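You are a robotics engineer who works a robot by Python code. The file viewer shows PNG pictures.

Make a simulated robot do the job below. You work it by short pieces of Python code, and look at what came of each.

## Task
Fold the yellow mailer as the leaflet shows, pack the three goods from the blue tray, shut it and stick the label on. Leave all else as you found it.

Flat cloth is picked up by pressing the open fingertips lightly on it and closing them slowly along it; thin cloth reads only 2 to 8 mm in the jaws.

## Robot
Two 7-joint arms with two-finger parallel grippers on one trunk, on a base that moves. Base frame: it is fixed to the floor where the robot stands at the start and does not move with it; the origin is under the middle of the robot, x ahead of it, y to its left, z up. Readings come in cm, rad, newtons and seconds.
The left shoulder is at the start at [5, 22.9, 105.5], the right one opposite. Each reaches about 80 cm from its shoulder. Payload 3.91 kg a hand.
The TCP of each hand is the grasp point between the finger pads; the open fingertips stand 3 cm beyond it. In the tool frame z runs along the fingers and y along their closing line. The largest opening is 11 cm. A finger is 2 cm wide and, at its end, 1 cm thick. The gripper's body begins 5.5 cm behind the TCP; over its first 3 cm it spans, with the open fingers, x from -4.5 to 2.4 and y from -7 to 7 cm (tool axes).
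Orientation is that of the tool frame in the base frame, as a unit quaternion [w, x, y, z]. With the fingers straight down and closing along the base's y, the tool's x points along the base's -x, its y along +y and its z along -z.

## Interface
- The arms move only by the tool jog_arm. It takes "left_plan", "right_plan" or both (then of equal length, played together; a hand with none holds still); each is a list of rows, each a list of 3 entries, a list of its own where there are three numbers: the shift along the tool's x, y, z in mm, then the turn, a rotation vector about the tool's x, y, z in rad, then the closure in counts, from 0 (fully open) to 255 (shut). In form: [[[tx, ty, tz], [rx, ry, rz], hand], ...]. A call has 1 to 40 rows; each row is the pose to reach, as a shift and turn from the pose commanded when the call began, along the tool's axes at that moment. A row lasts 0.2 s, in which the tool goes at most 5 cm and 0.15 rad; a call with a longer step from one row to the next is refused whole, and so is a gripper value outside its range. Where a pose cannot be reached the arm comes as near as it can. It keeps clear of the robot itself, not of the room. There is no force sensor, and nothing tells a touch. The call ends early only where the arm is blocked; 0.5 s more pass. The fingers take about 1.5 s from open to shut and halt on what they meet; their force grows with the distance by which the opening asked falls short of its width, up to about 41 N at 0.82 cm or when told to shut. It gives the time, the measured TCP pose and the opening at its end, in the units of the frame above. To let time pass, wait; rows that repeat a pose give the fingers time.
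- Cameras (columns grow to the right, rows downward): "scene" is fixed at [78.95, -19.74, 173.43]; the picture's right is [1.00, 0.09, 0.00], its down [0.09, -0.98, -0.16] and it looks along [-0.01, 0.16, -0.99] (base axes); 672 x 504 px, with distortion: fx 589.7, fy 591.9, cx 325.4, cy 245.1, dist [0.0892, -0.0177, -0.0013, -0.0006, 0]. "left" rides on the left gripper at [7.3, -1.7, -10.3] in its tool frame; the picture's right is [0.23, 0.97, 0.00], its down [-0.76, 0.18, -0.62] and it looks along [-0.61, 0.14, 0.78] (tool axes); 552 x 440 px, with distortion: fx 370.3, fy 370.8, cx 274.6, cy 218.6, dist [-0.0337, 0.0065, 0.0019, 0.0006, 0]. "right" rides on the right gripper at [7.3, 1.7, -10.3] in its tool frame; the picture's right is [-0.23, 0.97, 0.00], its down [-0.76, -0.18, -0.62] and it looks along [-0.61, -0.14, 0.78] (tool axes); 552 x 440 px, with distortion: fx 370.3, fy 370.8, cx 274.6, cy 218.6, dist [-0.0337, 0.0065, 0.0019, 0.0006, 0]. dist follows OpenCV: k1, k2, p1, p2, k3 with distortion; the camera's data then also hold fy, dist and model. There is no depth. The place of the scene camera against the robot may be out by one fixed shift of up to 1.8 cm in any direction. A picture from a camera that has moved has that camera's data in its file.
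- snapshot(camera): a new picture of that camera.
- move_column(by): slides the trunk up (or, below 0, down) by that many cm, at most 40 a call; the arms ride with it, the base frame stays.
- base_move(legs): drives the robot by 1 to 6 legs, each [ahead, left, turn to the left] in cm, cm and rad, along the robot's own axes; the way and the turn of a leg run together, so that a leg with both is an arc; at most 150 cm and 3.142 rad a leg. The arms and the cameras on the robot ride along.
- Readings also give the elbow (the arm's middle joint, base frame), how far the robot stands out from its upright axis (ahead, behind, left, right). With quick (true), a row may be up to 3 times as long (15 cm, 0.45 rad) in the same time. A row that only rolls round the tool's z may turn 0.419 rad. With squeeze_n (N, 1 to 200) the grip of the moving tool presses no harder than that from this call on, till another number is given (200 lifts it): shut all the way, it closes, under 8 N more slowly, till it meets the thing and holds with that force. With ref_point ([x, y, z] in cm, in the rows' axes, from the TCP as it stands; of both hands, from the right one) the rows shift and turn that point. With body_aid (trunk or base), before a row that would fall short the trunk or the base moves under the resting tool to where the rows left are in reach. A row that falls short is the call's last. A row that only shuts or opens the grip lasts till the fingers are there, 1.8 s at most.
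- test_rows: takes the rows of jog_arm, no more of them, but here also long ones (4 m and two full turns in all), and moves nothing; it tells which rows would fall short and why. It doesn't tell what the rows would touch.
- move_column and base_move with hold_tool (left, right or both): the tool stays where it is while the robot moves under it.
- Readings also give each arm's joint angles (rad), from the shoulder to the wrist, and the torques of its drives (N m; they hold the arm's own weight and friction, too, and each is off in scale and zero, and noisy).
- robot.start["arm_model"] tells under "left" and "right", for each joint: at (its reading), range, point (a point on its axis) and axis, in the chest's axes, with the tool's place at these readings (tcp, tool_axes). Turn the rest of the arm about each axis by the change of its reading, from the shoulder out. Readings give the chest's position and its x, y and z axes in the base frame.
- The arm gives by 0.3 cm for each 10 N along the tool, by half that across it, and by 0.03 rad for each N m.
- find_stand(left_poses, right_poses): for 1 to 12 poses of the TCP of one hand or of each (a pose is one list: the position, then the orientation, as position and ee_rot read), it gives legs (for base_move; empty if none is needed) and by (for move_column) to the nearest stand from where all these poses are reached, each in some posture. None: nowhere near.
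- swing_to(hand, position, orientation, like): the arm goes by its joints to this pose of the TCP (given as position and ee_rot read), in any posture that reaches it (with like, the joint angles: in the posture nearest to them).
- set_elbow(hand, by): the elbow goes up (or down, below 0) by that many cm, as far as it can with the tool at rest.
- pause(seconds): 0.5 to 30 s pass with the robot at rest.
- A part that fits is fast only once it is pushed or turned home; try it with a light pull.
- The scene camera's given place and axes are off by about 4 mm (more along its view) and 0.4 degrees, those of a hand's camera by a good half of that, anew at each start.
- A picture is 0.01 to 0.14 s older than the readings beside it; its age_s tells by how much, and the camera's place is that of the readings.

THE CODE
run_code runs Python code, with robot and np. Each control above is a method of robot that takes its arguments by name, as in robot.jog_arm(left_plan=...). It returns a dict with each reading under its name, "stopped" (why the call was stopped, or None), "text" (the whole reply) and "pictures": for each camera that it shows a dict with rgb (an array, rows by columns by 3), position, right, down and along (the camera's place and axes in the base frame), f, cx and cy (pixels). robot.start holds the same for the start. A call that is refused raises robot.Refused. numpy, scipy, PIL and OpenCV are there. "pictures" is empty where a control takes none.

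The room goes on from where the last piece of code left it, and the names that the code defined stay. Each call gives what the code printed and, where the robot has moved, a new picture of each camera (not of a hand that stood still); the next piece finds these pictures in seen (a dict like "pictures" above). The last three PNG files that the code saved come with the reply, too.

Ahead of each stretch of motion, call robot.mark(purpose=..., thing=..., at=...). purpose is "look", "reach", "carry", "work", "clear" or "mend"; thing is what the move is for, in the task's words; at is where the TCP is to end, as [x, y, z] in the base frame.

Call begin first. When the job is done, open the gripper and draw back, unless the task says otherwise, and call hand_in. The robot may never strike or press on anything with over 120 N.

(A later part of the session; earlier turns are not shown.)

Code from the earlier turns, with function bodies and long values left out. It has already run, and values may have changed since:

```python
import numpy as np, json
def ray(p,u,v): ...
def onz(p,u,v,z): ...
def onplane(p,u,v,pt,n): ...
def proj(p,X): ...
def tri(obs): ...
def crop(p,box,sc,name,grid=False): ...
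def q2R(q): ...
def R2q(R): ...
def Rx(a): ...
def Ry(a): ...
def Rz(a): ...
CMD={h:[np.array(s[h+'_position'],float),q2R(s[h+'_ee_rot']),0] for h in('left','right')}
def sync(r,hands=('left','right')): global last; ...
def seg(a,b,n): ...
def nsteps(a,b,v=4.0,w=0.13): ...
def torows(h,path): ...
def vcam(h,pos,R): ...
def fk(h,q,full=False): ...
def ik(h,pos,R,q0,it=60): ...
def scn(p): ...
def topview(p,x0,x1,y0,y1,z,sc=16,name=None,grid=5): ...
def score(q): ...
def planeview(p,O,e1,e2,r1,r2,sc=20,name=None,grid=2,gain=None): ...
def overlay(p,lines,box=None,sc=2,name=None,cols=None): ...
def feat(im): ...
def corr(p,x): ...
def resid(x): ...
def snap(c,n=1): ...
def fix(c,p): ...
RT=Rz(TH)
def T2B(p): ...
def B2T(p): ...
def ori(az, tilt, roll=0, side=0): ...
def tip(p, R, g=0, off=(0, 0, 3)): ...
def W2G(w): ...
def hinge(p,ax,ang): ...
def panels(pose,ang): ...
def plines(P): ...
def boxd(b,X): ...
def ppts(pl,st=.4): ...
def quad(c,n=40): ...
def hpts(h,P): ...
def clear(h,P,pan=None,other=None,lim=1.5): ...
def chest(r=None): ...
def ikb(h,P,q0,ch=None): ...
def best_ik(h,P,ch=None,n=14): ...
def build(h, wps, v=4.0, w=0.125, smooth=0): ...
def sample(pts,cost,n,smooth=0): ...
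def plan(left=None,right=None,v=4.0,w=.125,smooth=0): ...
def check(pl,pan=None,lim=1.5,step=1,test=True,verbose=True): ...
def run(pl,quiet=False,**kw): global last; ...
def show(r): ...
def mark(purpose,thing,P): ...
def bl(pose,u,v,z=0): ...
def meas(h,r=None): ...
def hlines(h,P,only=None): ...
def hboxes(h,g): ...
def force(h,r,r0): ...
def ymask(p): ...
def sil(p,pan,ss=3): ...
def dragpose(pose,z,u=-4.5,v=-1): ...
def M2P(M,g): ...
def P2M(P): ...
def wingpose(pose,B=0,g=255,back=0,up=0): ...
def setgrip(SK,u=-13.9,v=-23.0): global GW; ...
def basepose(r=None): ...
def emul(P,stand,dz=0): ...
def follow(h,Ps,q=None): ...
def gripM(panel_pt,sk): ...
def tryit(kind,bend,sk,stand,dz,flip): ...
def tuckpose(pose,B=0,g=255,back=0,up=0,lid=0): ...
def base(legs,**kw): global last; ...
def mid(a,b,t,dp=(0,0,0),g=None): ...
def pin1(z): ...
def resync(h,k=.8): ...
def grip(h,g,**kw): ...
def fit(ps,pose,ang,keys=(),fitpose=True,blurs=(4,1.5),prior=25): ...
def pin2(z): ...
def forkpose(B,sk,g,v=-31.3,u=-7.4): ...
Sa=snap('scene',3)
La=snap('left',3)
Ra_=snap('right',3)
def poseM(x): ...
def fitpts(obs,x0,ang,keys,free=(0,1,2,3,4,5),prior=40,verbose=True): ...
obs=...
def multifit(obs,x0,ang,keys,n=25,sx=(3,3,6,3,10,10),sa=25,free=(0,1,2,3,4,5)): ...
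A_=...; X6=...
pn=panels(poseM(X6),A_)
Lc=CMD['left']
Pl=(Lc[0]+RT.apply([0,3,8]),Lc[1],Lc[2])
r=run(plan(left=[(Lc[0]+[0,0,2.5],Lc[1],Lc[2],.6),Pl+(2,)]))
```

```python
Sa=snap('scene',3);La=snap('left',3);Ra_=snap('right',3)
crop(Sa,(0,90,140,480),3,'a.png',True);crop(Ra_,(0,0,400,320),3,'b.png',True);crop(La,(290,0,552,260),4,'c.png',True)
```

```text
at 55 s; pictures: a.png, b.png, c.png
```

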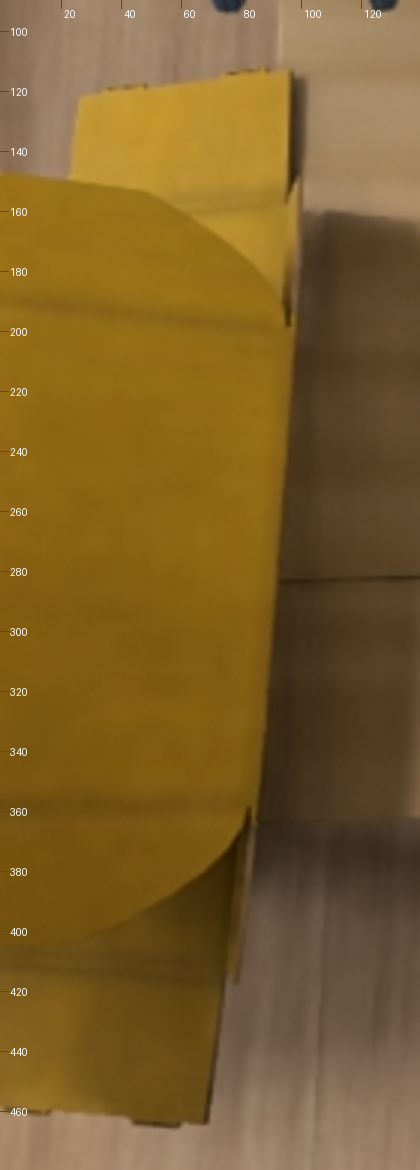

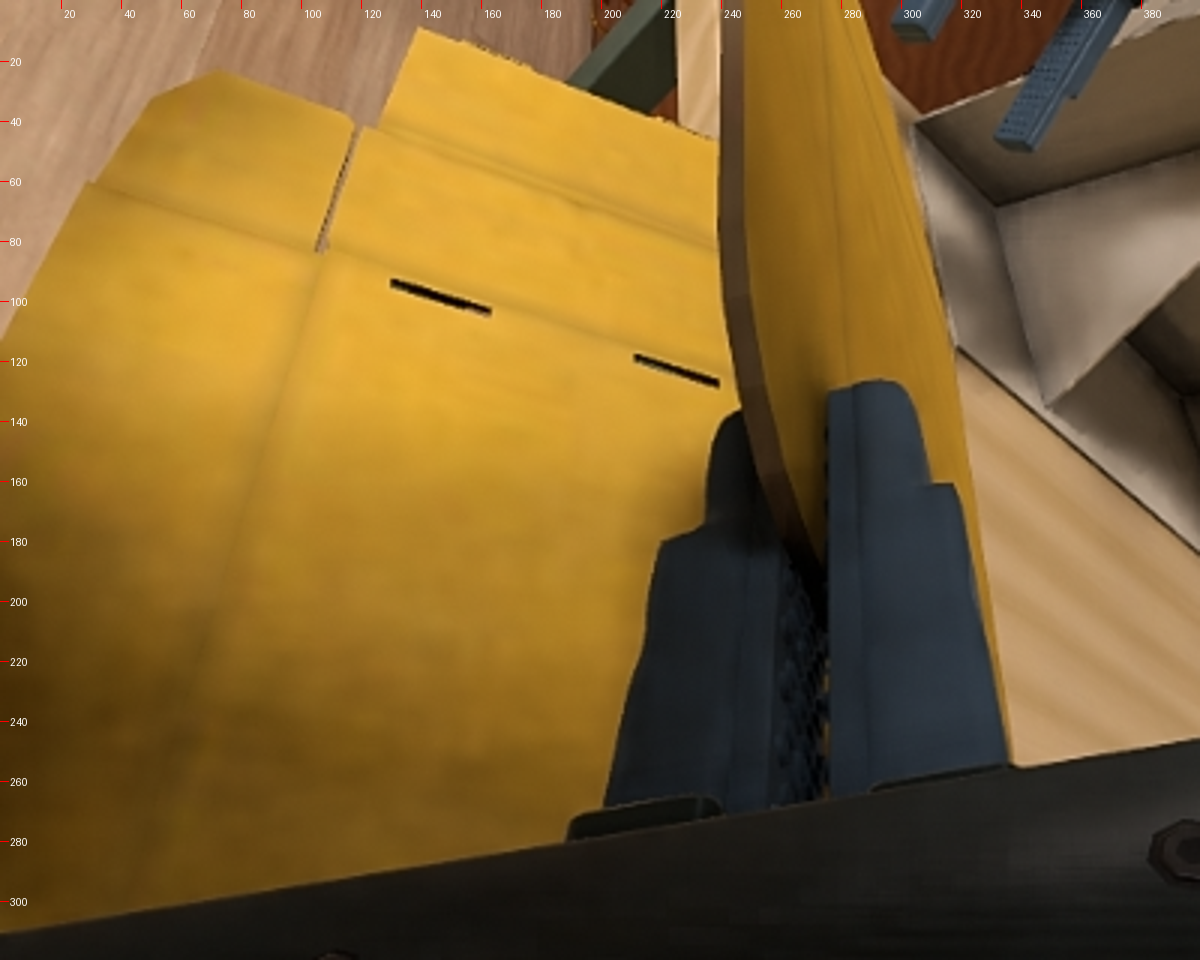

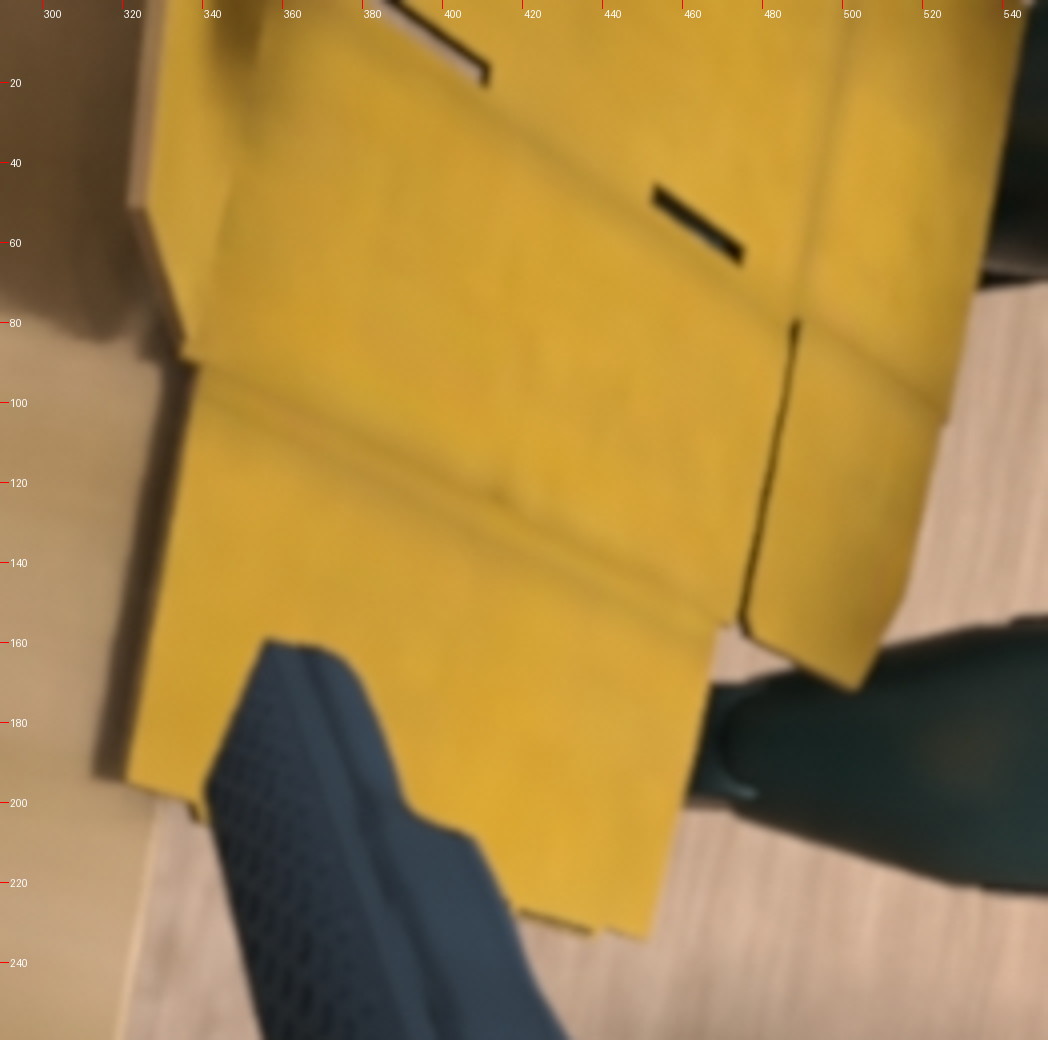

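```python
obs=[(Sa,'iL',(25.6,6.9),(26,122)),(Sa,'iL',(25.6,-6.9),(96.5,113)),(Sa,'wL',(16.55,-20.5),(48,153)),(Sa,'wL',(10.85,-14.2),(96,198)),(Sa,'wR',(-10.85,-14.2),(83,359)),(Sa,'wR',(-16.55,-20.5),(24,403)),(Sa,'iR',(-25.6,-6.9),(68.5,464)),(Sa,'eBL',(18.65,-12.2),(98.5,150)),(Sa,'eBR',(-18.65,-12.2),(77,416.5)),
(Ra_,'F',(11.55,14),(29,60)),(Ra_,'base',(11.7,7.6),(106,83)),(Ra_,'eFL',(18.65,7.8),(117,40)),(Ra_,'eFL',(18.65,12.2),(72,23)),(Ra_,'iL',(25.6,6.9),(139,9)),
(Ra_,'base',(11.3,5.5),(130,94)),(Ra_,'base',(11.3,2.4),(163,104)),(Ra_,'base',(11.3,-2.4),(211,118.5)),(Ra_,'base',(11.3,-5.5),(239,127.5)),
(La,'oL',(18.55,-7.55),(334.5,89)),(La,'iL',(25.6,-6.9),(321,195)),(La,'iL',(25.6,6.9),(451,234)),(La,'oL',(18.55,7.55),(473,156)),(La,'base',(11.3,2.4),(453.5,47)),(La,'base',(11.3,5.5),(475,64)),(La,'base',(11.3,-2.4),(411,18)),(La,'eFL',(18.65,12.2),(503.5,172)),(La,'F',(11.55,14),(526,105)),(La,'eBL',(18.65,-12.2),(326,51))]
X6,A_=multifit(obs,(-6,12,89,-3,-25,0),{'B':50,'lid':70,'oL':0},('B','lid','F','oL','iL','oR'),n=4)
pn=panels(poseM(X6),A_)
overlay(Sa,plines(pn),(0,60,260,480),2.5,'a.png');overlay(La,plines(pn),None,2,'b.png');overlay(Ra_,plines(pn),None,2,'c.png');
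for k in('base','B','lid','tuck','F','iL','iR','oR'):print(k,[B2T(x).round(1).tolist() for x in plines({k:pn[k]})[0][:4]])
```

```text
1.46 [ -6.7  12.   87.4  -2.4 -21.   -0.8] {'B': 43, 'lid': 100, 'oL': -2, 'F': 0, 'iL': 2, 'oR': -1}
1.46 [ -6.7  12.   87.4  -2.4 -21.   -0.8] {'B': 43, 'lid': 100, 'oL': -2, 'F': 0, 'iL': 2, 'oR': -1}
1.46 [ -6.7  12.   87.4  -2.4 -21.   -0.8] {'B': 43, 'lid': 100, 'oL': -2, 'F': 0, 'iL': 2, 'oR': -1}
[1.1 1.2 1.3 1.6 1.1 3.4 3.3 2.4 3.4 1.6 1.4 2.  0.4 0.5 0.  0.5 0.6 1.
 0.9 2.4 2.3 1.1 1.  1.3 2.2 0.4 1.6 0.8]
base [[-0.3, -0.3, 0.1], [0.7, 23.6, 0.4], [-13.1, 24.2, -4.9], [-14.1, 0.4, -5.2]]
B [[-0.3, 0.1, 0.1], [0.7, 23.2, 0.4], [3.6, 23.0, 6.3], [2.6, -0.1, 6.0]]
lid [[2.7, 0.6, 6.0], [3.5, 22.3, 6.3], [-10.4, 22.8, 10.4], [-11.3, 1.2, 10.1]]
tuck [[-11.3, 1.7, 10.1], [-10.4, 22.3, 10.4], [-14.2, 22.4, 11.5], [-15.6, 21.9, 11.9]]
F [[-14.1, 0.8, -5.2], [-13.1, 23.8, -4.9], [-19.3, 24.1, -7.3], [-20.2, 1.1, -7.6]]
iL [[0.9, 30.9, 0.3], [0.8, 37.3, 0.3], [-12.1, 37.9, -4.6], [-12.6, 31.5, -4.9]]
iR [[-0.7, -7.5, -0.2], [-1.2, -13.9, -0.6], [-14.1, -13.3, -5.5], [-14.1, -6.9, -5.4]]
oR [[-0.2, -0.3, 0.2], [-0.4, -6.9, -0.1], [-14.4, -6.2, -5.5], [-14.2, 0.4, -5.3]]
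at 55 s; pictures: a.png, b.png, c.png
```

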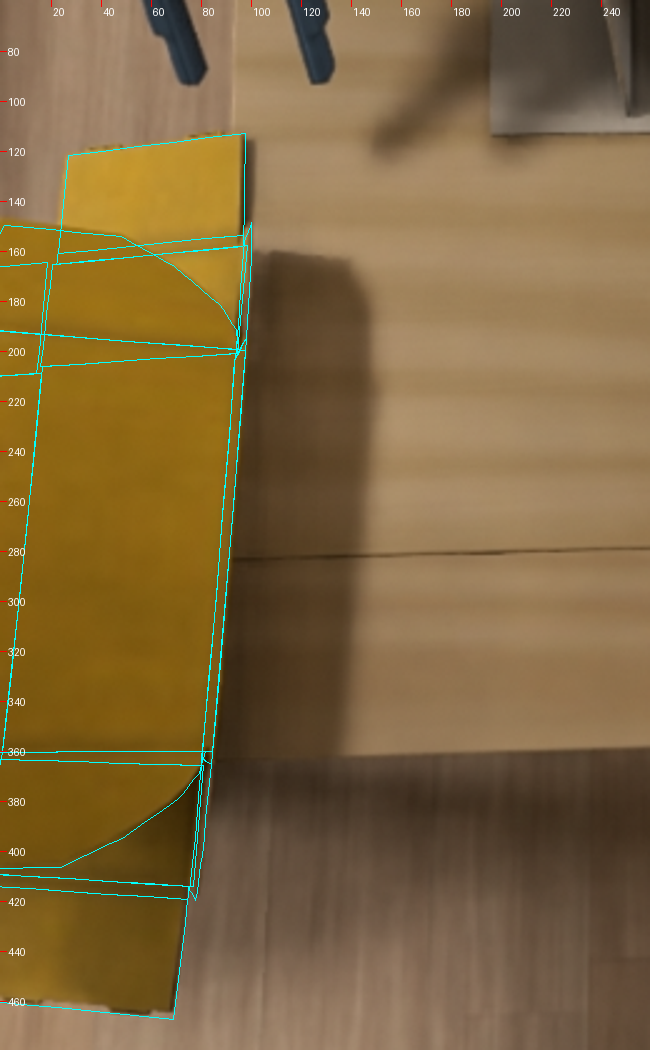

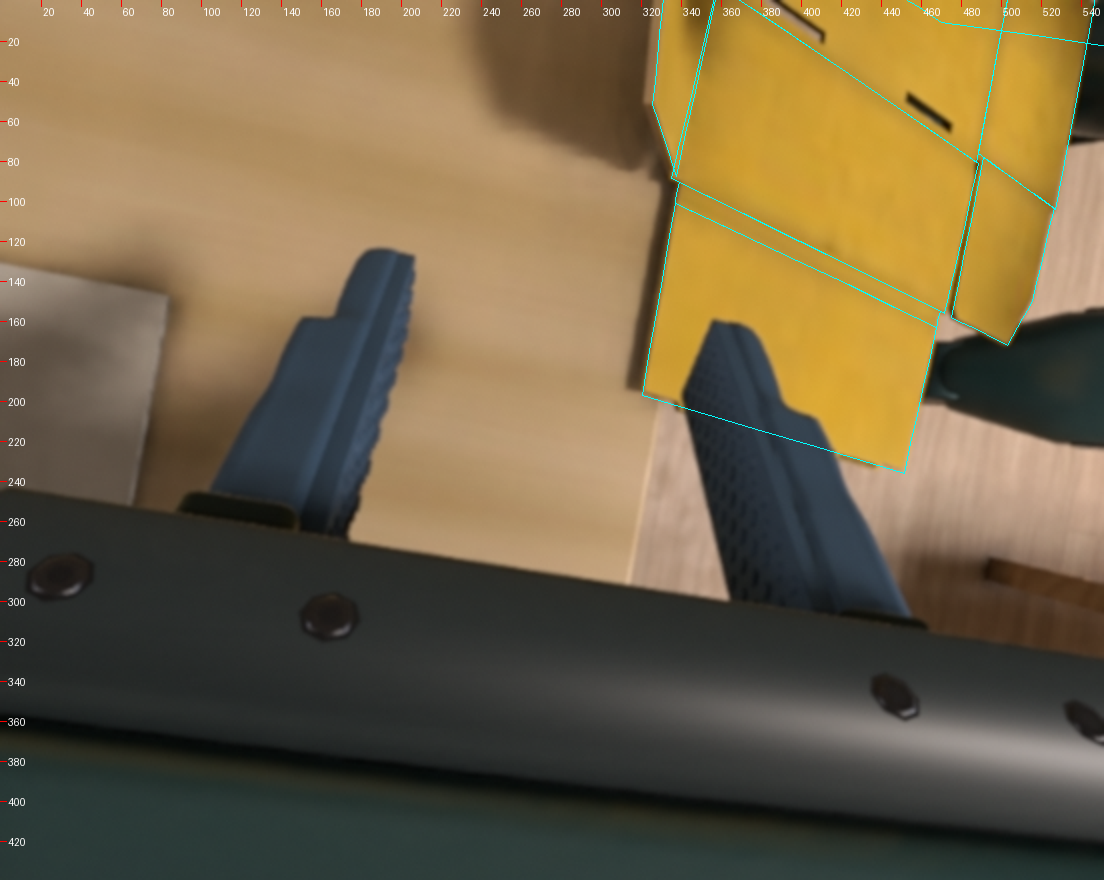

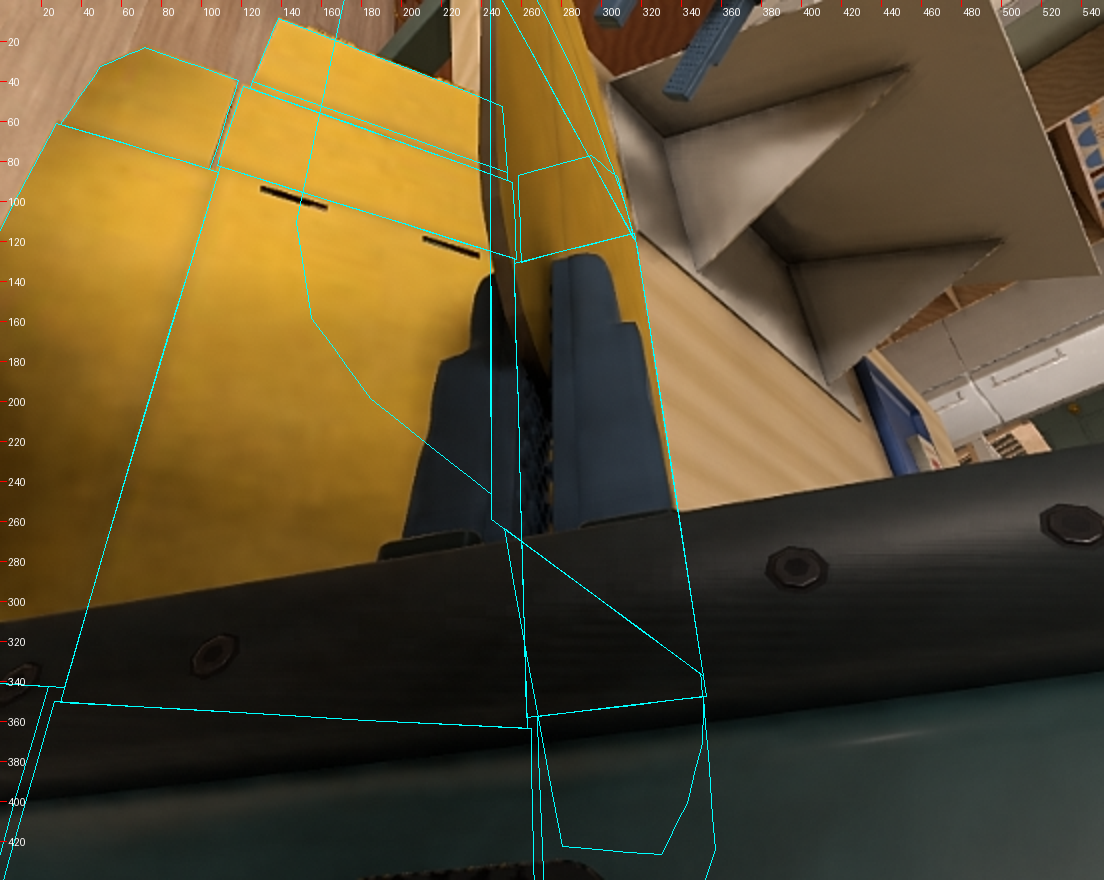

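```python
resync('left')
P0=tuple(CMD['right']);T0=B2T(P0[0]+P0[1].apply([0,0,3]));print(T0)
def hp(a,z,ang,b=None,yaw=2.6):
    # hand with the tuck flap's plane at 'ang' degrees and the fingertips at (a,b,z)
    R=RT*Ry(149-ang)*Rz(yaw)*RT.inv()*P0[1]
    return tip((a,T0[1] if b is None else b,z),R,255)
print(hp(0,0,90)[1].as_matrix().round(2))
W=[hp(-5,18.5,127,yaw=1),hp(3,22.5,105,yaw=2),hp(9,24,90)]
pl=plan(right=W,v=1.8,w=.09,smooth=2);check(pl,None,lim=1)
```

```text
[-11.55010865   4.76573603  12.38648128]
[[-0.04  0.99 -0.12]
 [ 0.31  0.12  0.94]
 [ 0.95  0.   -0.31]]
right rows 14 min joint margin 0.11 end q [ 1.79  0.7  -1.57  1.2  -0.34  1.18 -1.21]
every row is in reach
at 55 s; pictures: scene
```

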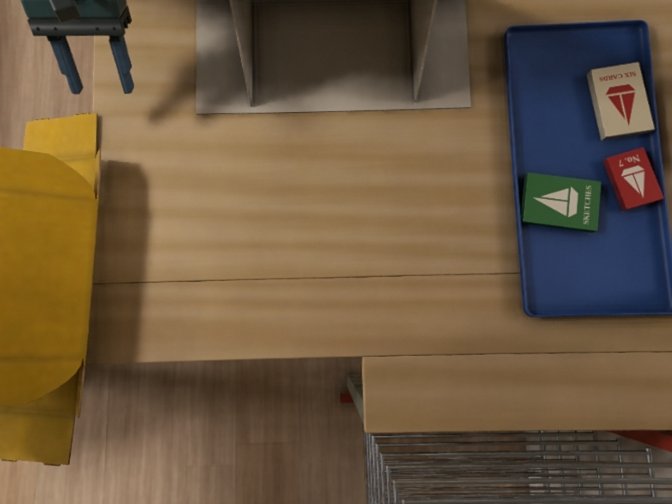

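```python
_hp=hp
def hp(a,z,ang,b=None,yaw=1.2): return _hp(a,z,ang,b,yaw)
W=[hp(-5,18.5,127,yaw=.5),hp(3,22.5,105,yaw=1),hp(10,24.5,90)]
pl=plan(right=W,v=1.8,w=.09,smooth=2)
mark('mend','yellow mailer',W[-1]);r=run(pl)
```

```text
t 58.4 stopped None chest [-4.26, -18.13, 105.63]
left tipT [ 4.92 36.85  8.36] errT [ 0.02 -0.03 -0.  ] 0.004 w 5.83 q [ 1.8   0.99 -1.72  1.4  -0.84  1.38 -1.21] tau [9.47, -2.32, 8.48, -1.2, 0.67, -0.08, 0.03]
right tipT [ 9.94  4.88 24.33] errT [-0.05  0.12 -0.16] 0.007 w 0.19 q [ 1.81  0.67 -1.58  1.14 -0.35  1.21 -1.2 ] tau [16.5, -2.31, 6.24, -0.06, 1.08, -0.48, 0.08]
at 58 s; pictures: scene, right
```

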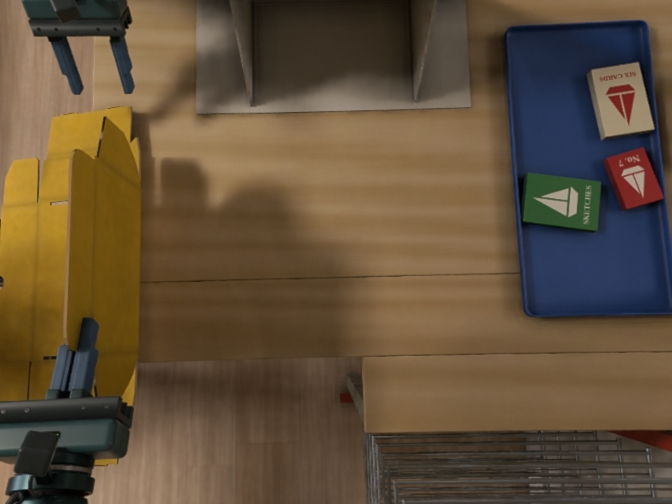

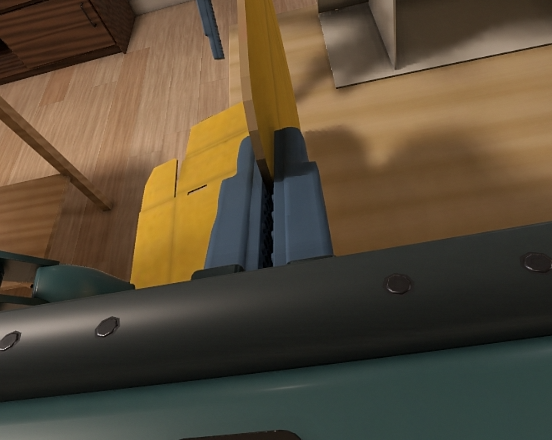

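```python
Sa=snap('scene',3);La=snap('left',3);Ra_=snap('right',3)
crop(Sa,(0,90,170,480),3,'a.png',True);crop(Ra_,(100,60,350,320),4,'b.png',True);crop(La,(150,0,552,280),3,'c.png',True)
```

```text
at 58 s; pictures: a.png, b.png, c.png
```

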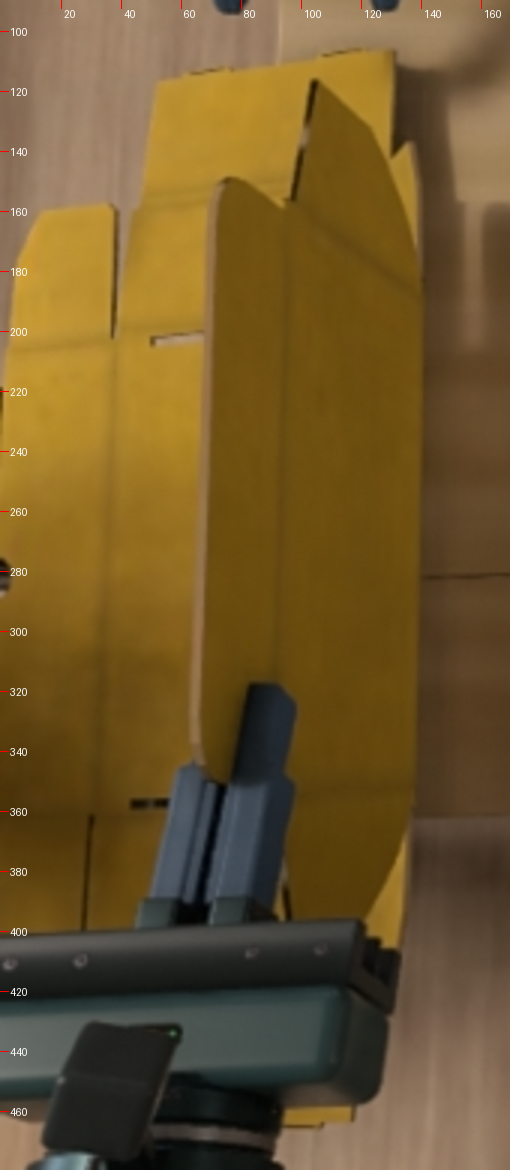

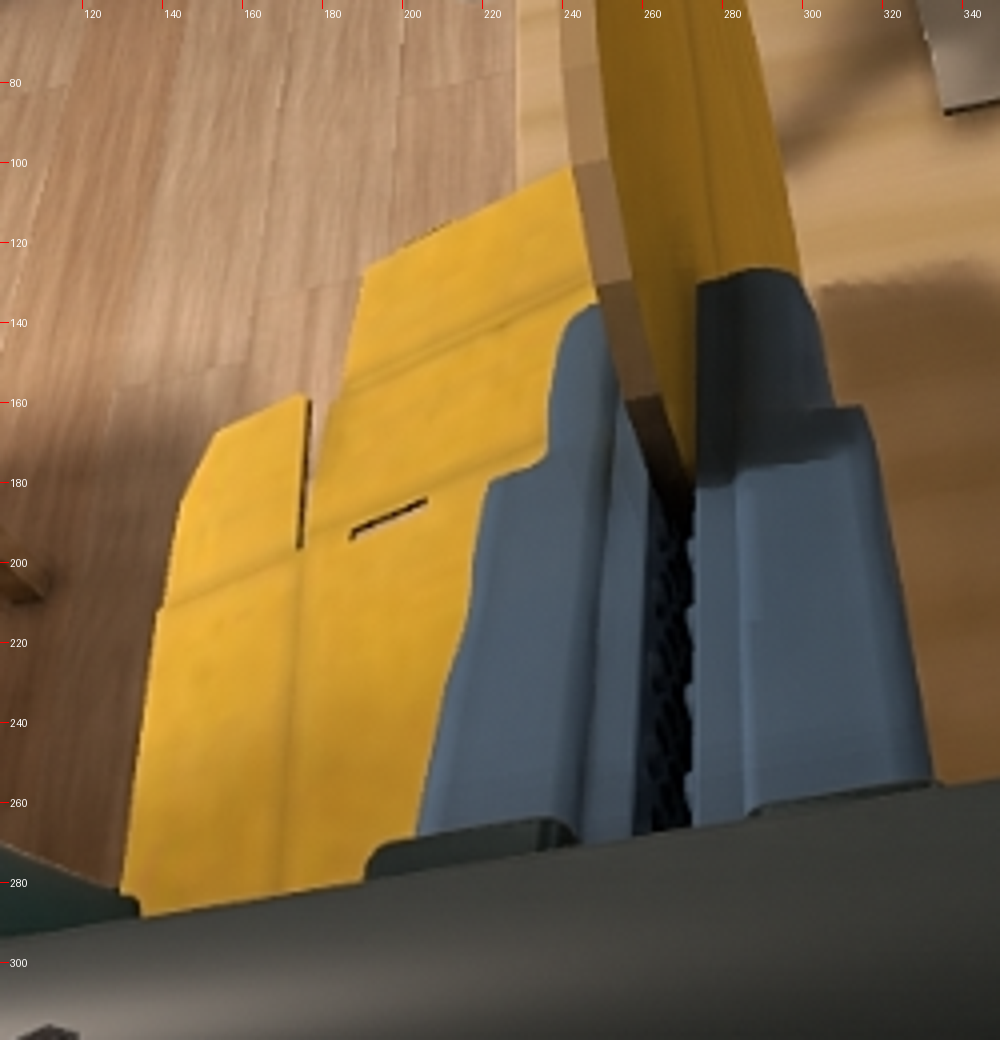

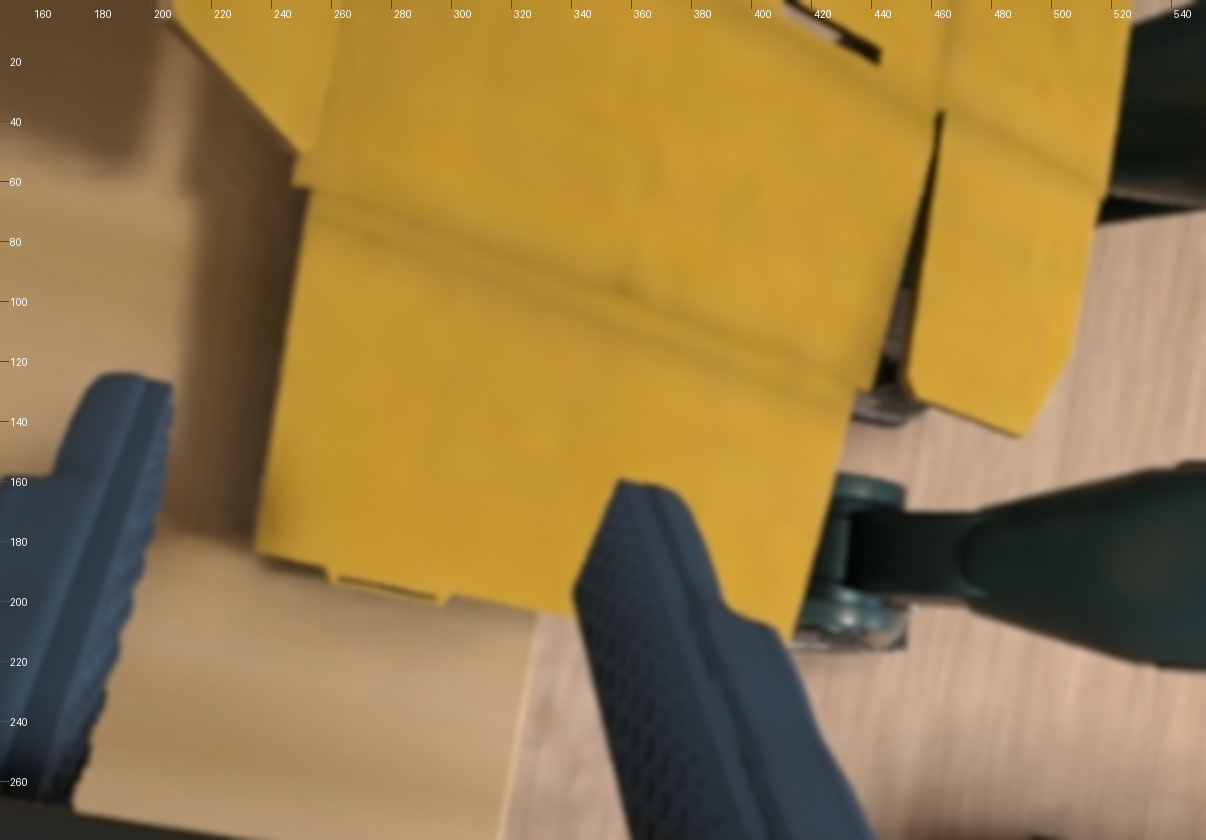

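```python
obs=[(Sa,'iL',(25.6,6.9),(52,117)),(Sa,'iL',(25.6,-6.9),(130.5,106.5)),(Sa,'wL',(16.55,-20.5),(123,133)),(Sa,'wL',(16.55,-26),(104,116)),(Sa,'wL',(10.85,-28.1),(97,156)),(Sa,'eBL',(18.65,-12.2),(136,137)),(Sa,'iR',(-25.6,-6.9),(117,463)),(Sa,'eFL',(18.65,7.8),(37,157.5)),(Sa,'eFL',(18.65,12.2),(14,160)),(Sa,'base',(-11.7,7.6),(30,361)),(Sa,'base',(11.3,5.5),(50,203.5)),(Sa,'base',(-11.3,5.5),(43,357.5)),(Sa,'tuck',(8.2,-34.55),(70,162)),(Sa,'tuck',(-8.2,-34.55),(64,333)),
(Ra_,'F',(11.55,14),(138.5,212)),(Ra_,'base',(11.7,7.6),(174.5,196)),(Ra_,'eFL',(18.65,7.8),(175,158)),(Ra_,'eFL',(18.65,12.2),(153.5,168)),(Ra_,'iL',(25.6,6.9),(190.5,127)),(Ra_,'base',(11.3,5.5),(187.5,193)),(Ra_,'base',(11.3,2.4),(206,185)),
(La,'oL',(18.55,-7.55),(247,61)),(La,'iL',(25.6,-6.9),(235,183)),(La,'iL',(25.6,6.9),(414,213)),(La,'oL',(18.55,7.55),(440,129.5)),(La,'base',(11.3,5.5),(443,18.5)),(La,'eFL',(18.65,12.2),(490,145)),(La,'F',(11.55,14),(518.5,65)),(La,'eBL',(18.65,-12.2),(207,8))]
X6,A_=multifit(obs,(0,12,89,0,-20,0),{'B':45,'lid':30,'oL':0},('B','lid','tuck','F','oL','iL','oR'),n=2)
pn=panels(poseM(X6),A_)
overlay(Sa,plines(pn),(0,60,260,480),2.5,'a.png');
for k in('base','B','lid','tuck','F','iL','iR','oR'):print(k,[B2T(x).round(1).tolist() for x in plines({k:pn[k]})[0][:4]])
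```

```text
1.62 [ -0.4  12.1  90.5   1.2 -15.2  -0.2] {'B': 44, 'lid': 32, 'oL': -9, 'tuck': -1, 'F': -2, 'iL': 6, 'oR': -1}
1.62 [ -0.4  12.1  90.5   1.2 -15.2  -0.2] {'B': 44, 'lid': 32, 'oL': -9, 'tuck': -1, 'F': -2, 'iL': 6, 'oR': -1}
[0.2 1.4 1.3 1.3 1.6 1.2 4.1 1.8 1.2 2.3 1.  2.4 1.6 2.  0.7 0.6 1.9 0.1
 1.2 1.1 0.5 0.5 2.  9.2 0.7 2.2 1.3 0.7 0.7]
base [[6.9, 0.2, 3.1], [6.6, 24.1, 3.2], [-7.6, 24.0, -0.7], [-7.4, 0.1, -0.8]]
B [[6.9, 0.6, 3.1], [6.6, 23.7, 3.2], [10.0, 23.7, 8.8], [10.2, 0.6, 8.7]]
lid [[10.2, 1.3, 8.7], [10.0, 23.0, 8.8], [9.8, 22.9, 23.4], [10.0, 1.2, 23.3]]
tuck [[10.0, 1.8, 23.3], [9.8, 22.4, 23.4], [9.8, 22.4, 27.3], [9.8, 21.7, 28.8]]
F [[-7.4, 0.5, -0.8], [-7.6, 23.6, -0.7], [-13.9, 23.5, -2.6], [-13.7, 0.4, -2.7]]
iL [[6.7, 31.3, 2.1], [6.4, 37.6, 1.8], [-6.9, 37.5, -1.8], [-7.2, 31.2, -1.6]]
iR [[6.8, -7.1, 3.0], [6.5, -13.5, 2.8], [-6.8, -13.6, -0.8], [-7.1, -7.2, -0.8]]
oR [[7.0, 0.2, 3.2], [7.1, -6.4, 3.1], [-7.5, -6.5, -0.9], [-7.6, 0.1, -0.8]]
at 58 s; pictures: a.png
```

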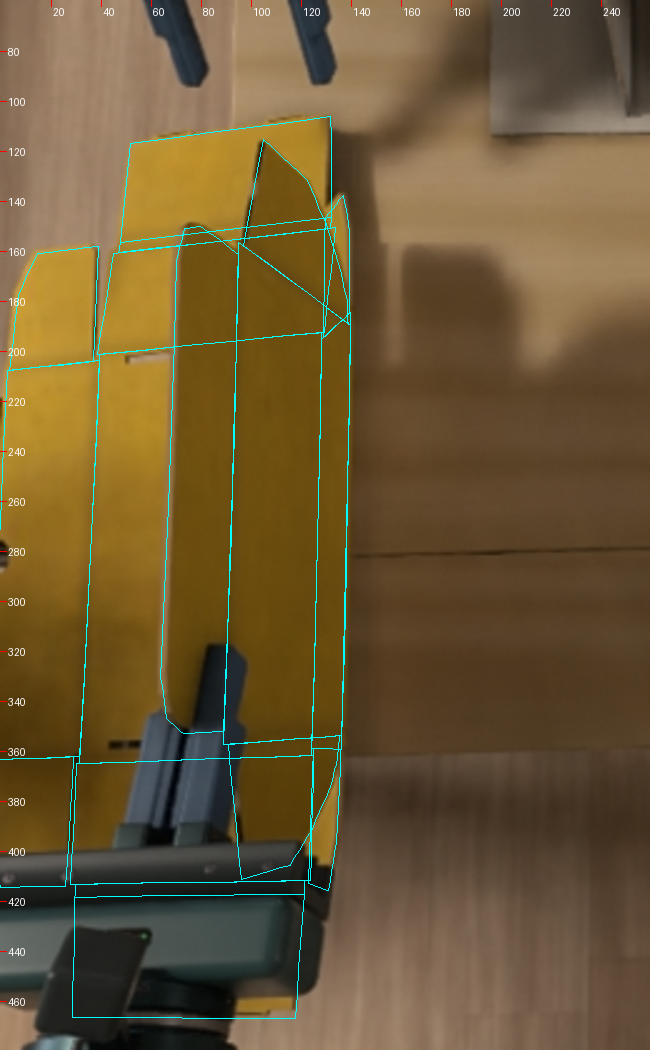

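```python
GP=W2G(8)
def pinb(pose,u,v,z,tilt=15,g=GP): return tip(bl(pose,u,v,z),ori(pose[2]-90,tilt,0),g,off=(1,0,3))
H=pinb((0,11,90),3.5,1.5,6.5)
Lw=[mid(CMD['left'],H,.45,(-3,0,4)),H]
pl=plan(left=Lw,smooth=2);check(pl,pn,lim=2)
```

```text
left rows 15 min joint margin 0.56 end q [ 1.97  0.32 -1.76  1.75 -1.46  1.41 -1.73]
every row is in reach
at 58 s; pictures: scene
```

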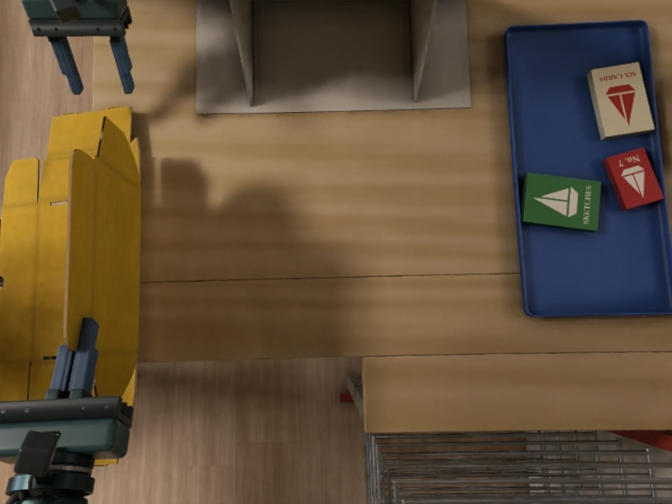

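```python
mark('mend','yellow mailer',H);run(pl,quiet=True)
r=base([[6.5,0,0]])
Pc=tuple(CMD['right']);tp=B2T(Pc[0]+Pc[1].apply([0,0,3]));print(tp)
W=[tip((tp[0]+2.2,3.9,23.8),Pc[1],255),tip((19.0,3.8,21.3),Pc[1],255)]
pl=plan(right=W,v=1,smooth=1)
t=robot.test_rows(right_plan=torows('right',pl['right']))['text'];print(t)
if 'every' in t: mark('mend','yellow mailer',W[-1]);r=run(pl)
```

```text
t 63.8 stopped None chest [2.16, -17.31, 105.55]
left tipT [ 5.8  14.61  7.05] errT [0. 0. 0.] 0.0 w 7.93 q [ 1.98  0.32 -1.76  1.76 -1.46  1.41 -1.73] tau [9.33, 1.9, 7.61, -2.26, -0.23, 0.02, -0.04]
right tipT [16.61  4.97 24.33] errT [0. 0. 0.] 0.0 w 0.19 q [ 1.81  0.66 -1.58  1.13 -0.34  1.21 -1.2 ] tau [16.71, -2.72, 5.85, -0.64, 0.95, -0.36, 0.06]
base [2.01, -17.63, 0.108] [-40.4  12.4   0. ]
[16.60565027  4.97007254 24.33459226]
every row is in reach
t 65.8 stopped None chest [2.2, -17.31, 105.55]
left tipT [ 5.84 14.6   7.04] errT [ 0.04 -0.   -0.01] 0.0 w 7.93 q [ 1.98  0.32 -1.76  1.76 -1.46  1.41 -1.73] tau [9.21, 1.63, 7.56, -2.54, -0.26, 0.03, -0.03]
right tipT [18.9   3.76 21.33] errT [-0.11 -0.04  0.03] 0.003 w 0.19 q [ 1.74  0.62 -1.57  1.   -0.35  1.27 -1.28] tau [17.55, -1.91, 5.8, -0.04, 0.94, -0.3, 0.07]
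at 66 s; pictures: scene, right, left
```

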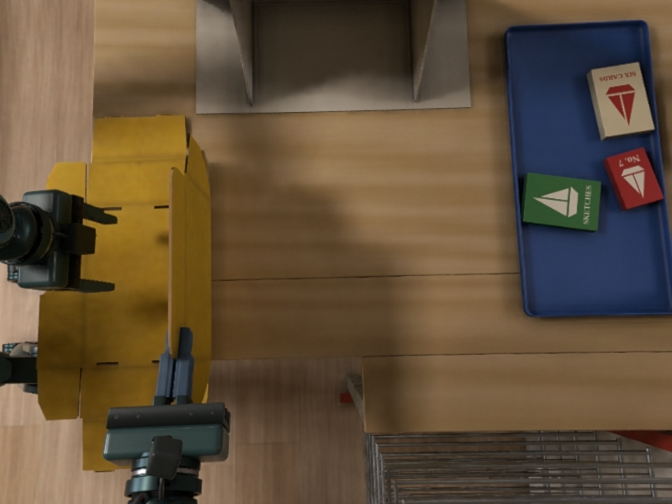

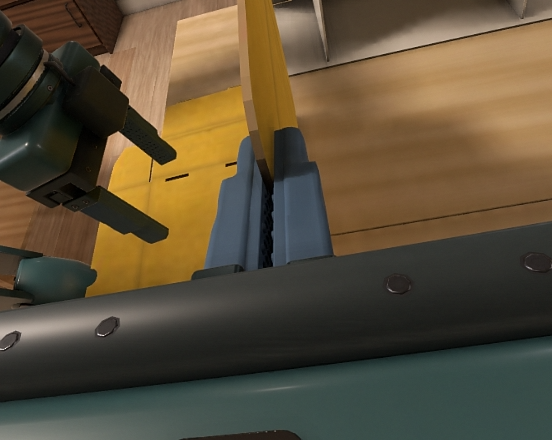

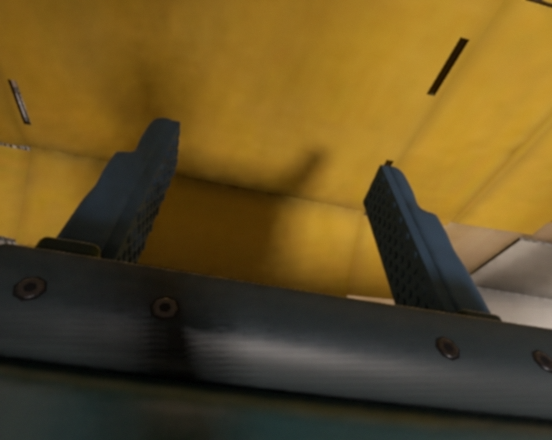

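```python
Sa=snap('scene',3);La=snap('left',2);Ra_=snap('right',2)
POSE,A_=fit([Sa],(7,11,90),{'B':48,'lid':40,'tuck':2},('B','lid'));print(POSE,A_)
pn=panels(POSE,A_)
overlay(Sa,plines(pn),(0,90,260,490),2.8,'a.png');overlay(La,plines(pn),(0,0,552,330),2.2,'b.png');overlay(Ra_,plines(pn),(0,0,552,330),2.2,'c.png');
```

```text
(7.55, 11.22, 90.82) {'B': 51.8, 'lid': 40.4, 'tuck': 2}
at 66 s; pictures: a.png, b.png, c.png
```

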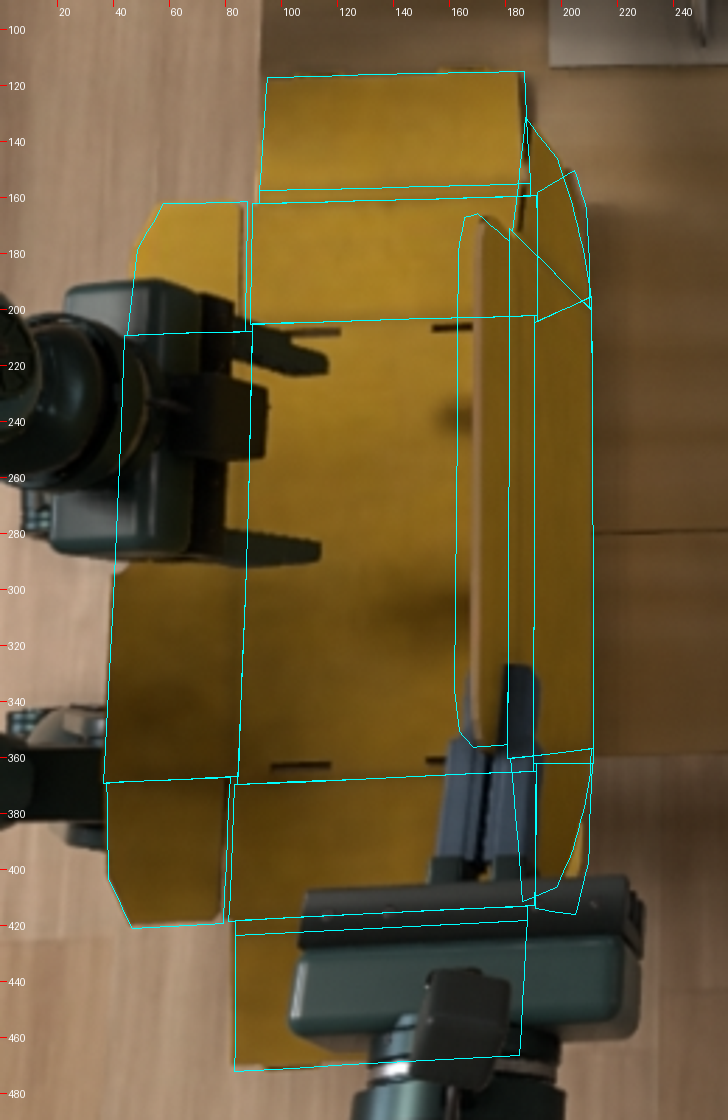

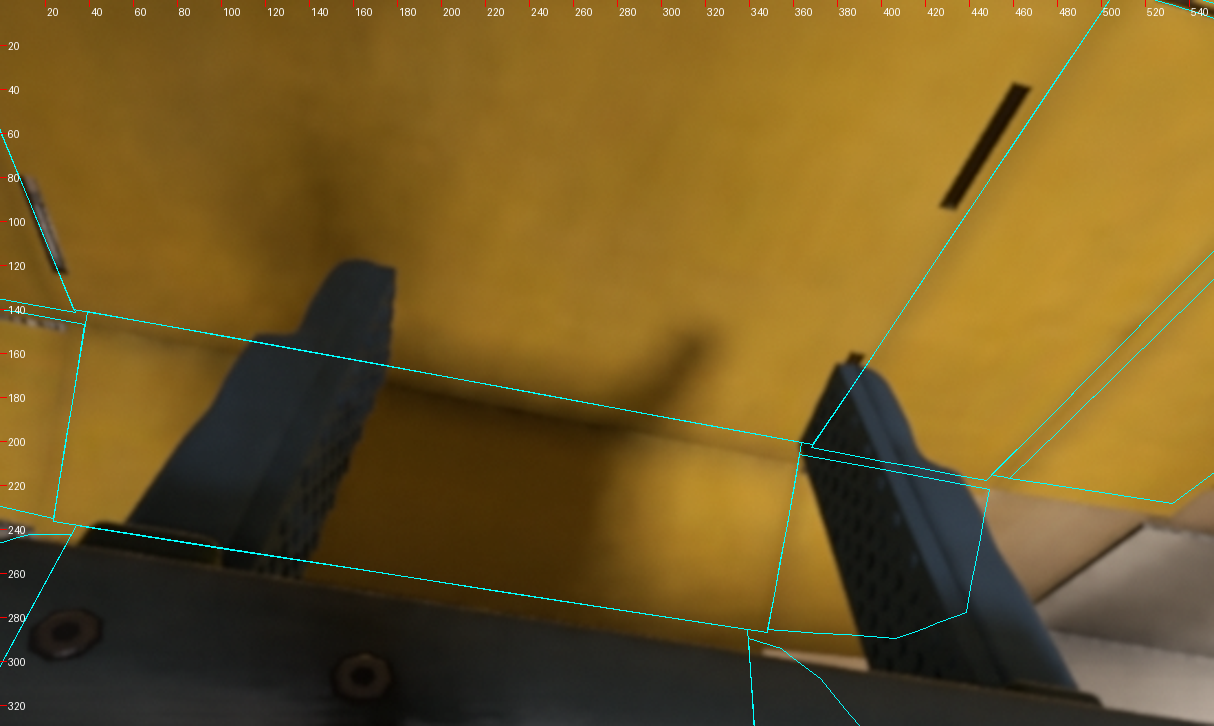

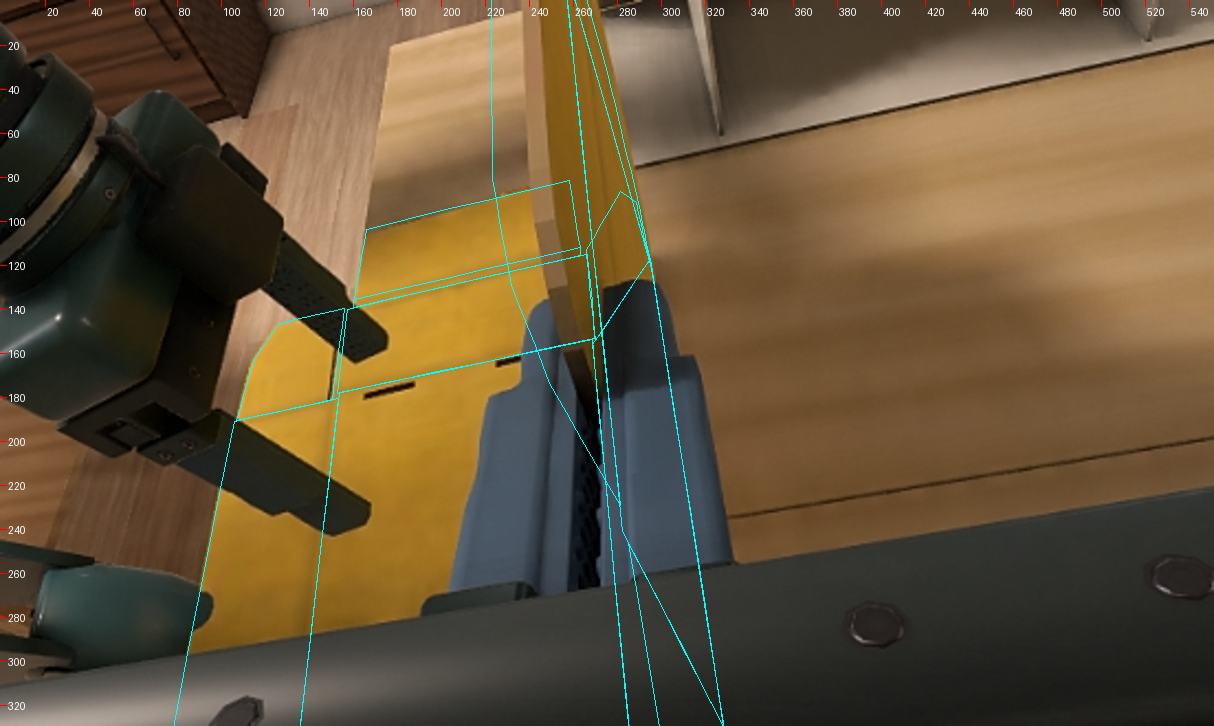

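```python
POSE=(7.5,11.2,90.7)
Pc=tuple(CMD['right'])
mark('reach','yellow mailer base',pinb(POSE,2,1.5,-.7))
r=run(plan([pinb(POSE,2,1.5,2),pinb(POSE,2,1.5,-.7)+(.8,)],[(Pc[0]+[0,0,-.7],Pc[1],255)],v=2))
def wpose(B,lam,g=255,u=-12.3,v=-22.5,sk=-18): return M2P(panels(POSE,{'B':B,'lid':lam})['wR'][0]@gripM([u,v,-.15],sk),g)
print(B2T(wpose(51,39)[0]),B2T(CMD['right'][0]),(wpose(51,39)[1].inv()*CMD['right'][1]).as_rotvec())
for B,lam in((51,39),(90,-5),(137,-51)):print(B,clear('left',CMD['left'],panels(POSE,{'B':B,'lid':lam}),wpose(B,lam),lim=2.5)[-4:],clear('right',wpose(B,lam),panels(POSE,{'B':B,'lid':lam}),lim=2))
Sa=snap('scene',2);La=snap('left',2)
POSE,A_=fit([Sa],POSE,{'B':50,'lid':40,'tuck':0},('B','lid'));print(POSE,A_);pn=panels(POSE,A_)
overlay(Sa,plines(pn),(0,90,260,490),2.8,'a.png');overlay(La,plines(pn),(0,0,552,330),2.2,'b.png');
```

```text
t 67.3 stopped None chest [2.18, -17.28, 105.63]
left tipT [ 7.05 13.16  0.31] errT [ 0.09 -0.04  0.74] 0.008 w 7.87 q [ 1.86  0.26 -1.84  1.72 -1.59  1.31 -1.67] tau [4.95, 0.64, 1.71, -0.52, 0.45, 0.21, -0.04]
right tipT [18.76  3.95 20.71] errT [-0.25  0.16  0.15] 0.017 w 0.19 q [ 1.74  0.62 -1.57  1.02 -0.36  1.26 -1.28] tau [17.8, -0.35, 5.8, -0.8, 1.15, -0.31, 0.01]
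[19.35630376 -3.80944124 14.56735703] [19.02936811  0.97010584 21.59540774] [-0.00174045 -0.02405467  0.00038604]
51 ['f+/base -0.4', 'f-/base -0.3', 'f+b/base 2.2', 'f-b/base 2.2'] ['f+/lid 1.2', 'f-/lid 1.1', 'f+/wR 0.1', 'f-/wR -0.2', 'f+b/wR 0.1', 'f-b/wR -0.1']
90 ['f+/base -0.4', 'f-/base -0.3', 'f+b/base 2.2', 'f-b/base 2.2'] ['f+/lid 1.2', 'f-/lid 1.1', 'f+/wR 0.1', 'f-/wR -0.2', 'f+b/wR 0.1', 'f-b/wR -0.2']
137 ['f-/base -0.3', 'f+b/base 2.2', 'f-b/base 2.2', 'body/lid 1.3'] ['f+/lid 1.2', 'f-/lid 1.1', 'f+/wR 0.1', 'f-/wR -0.1', 'f+b/wR 0.1', 'f-b/wR -0.1']
(7.39, 11.06, 90.45) {'B': 50.2, 'lid': 42.6, 'tuck': 0}
at 67 s; pictures: scene, right, left, a.png, b.png
```

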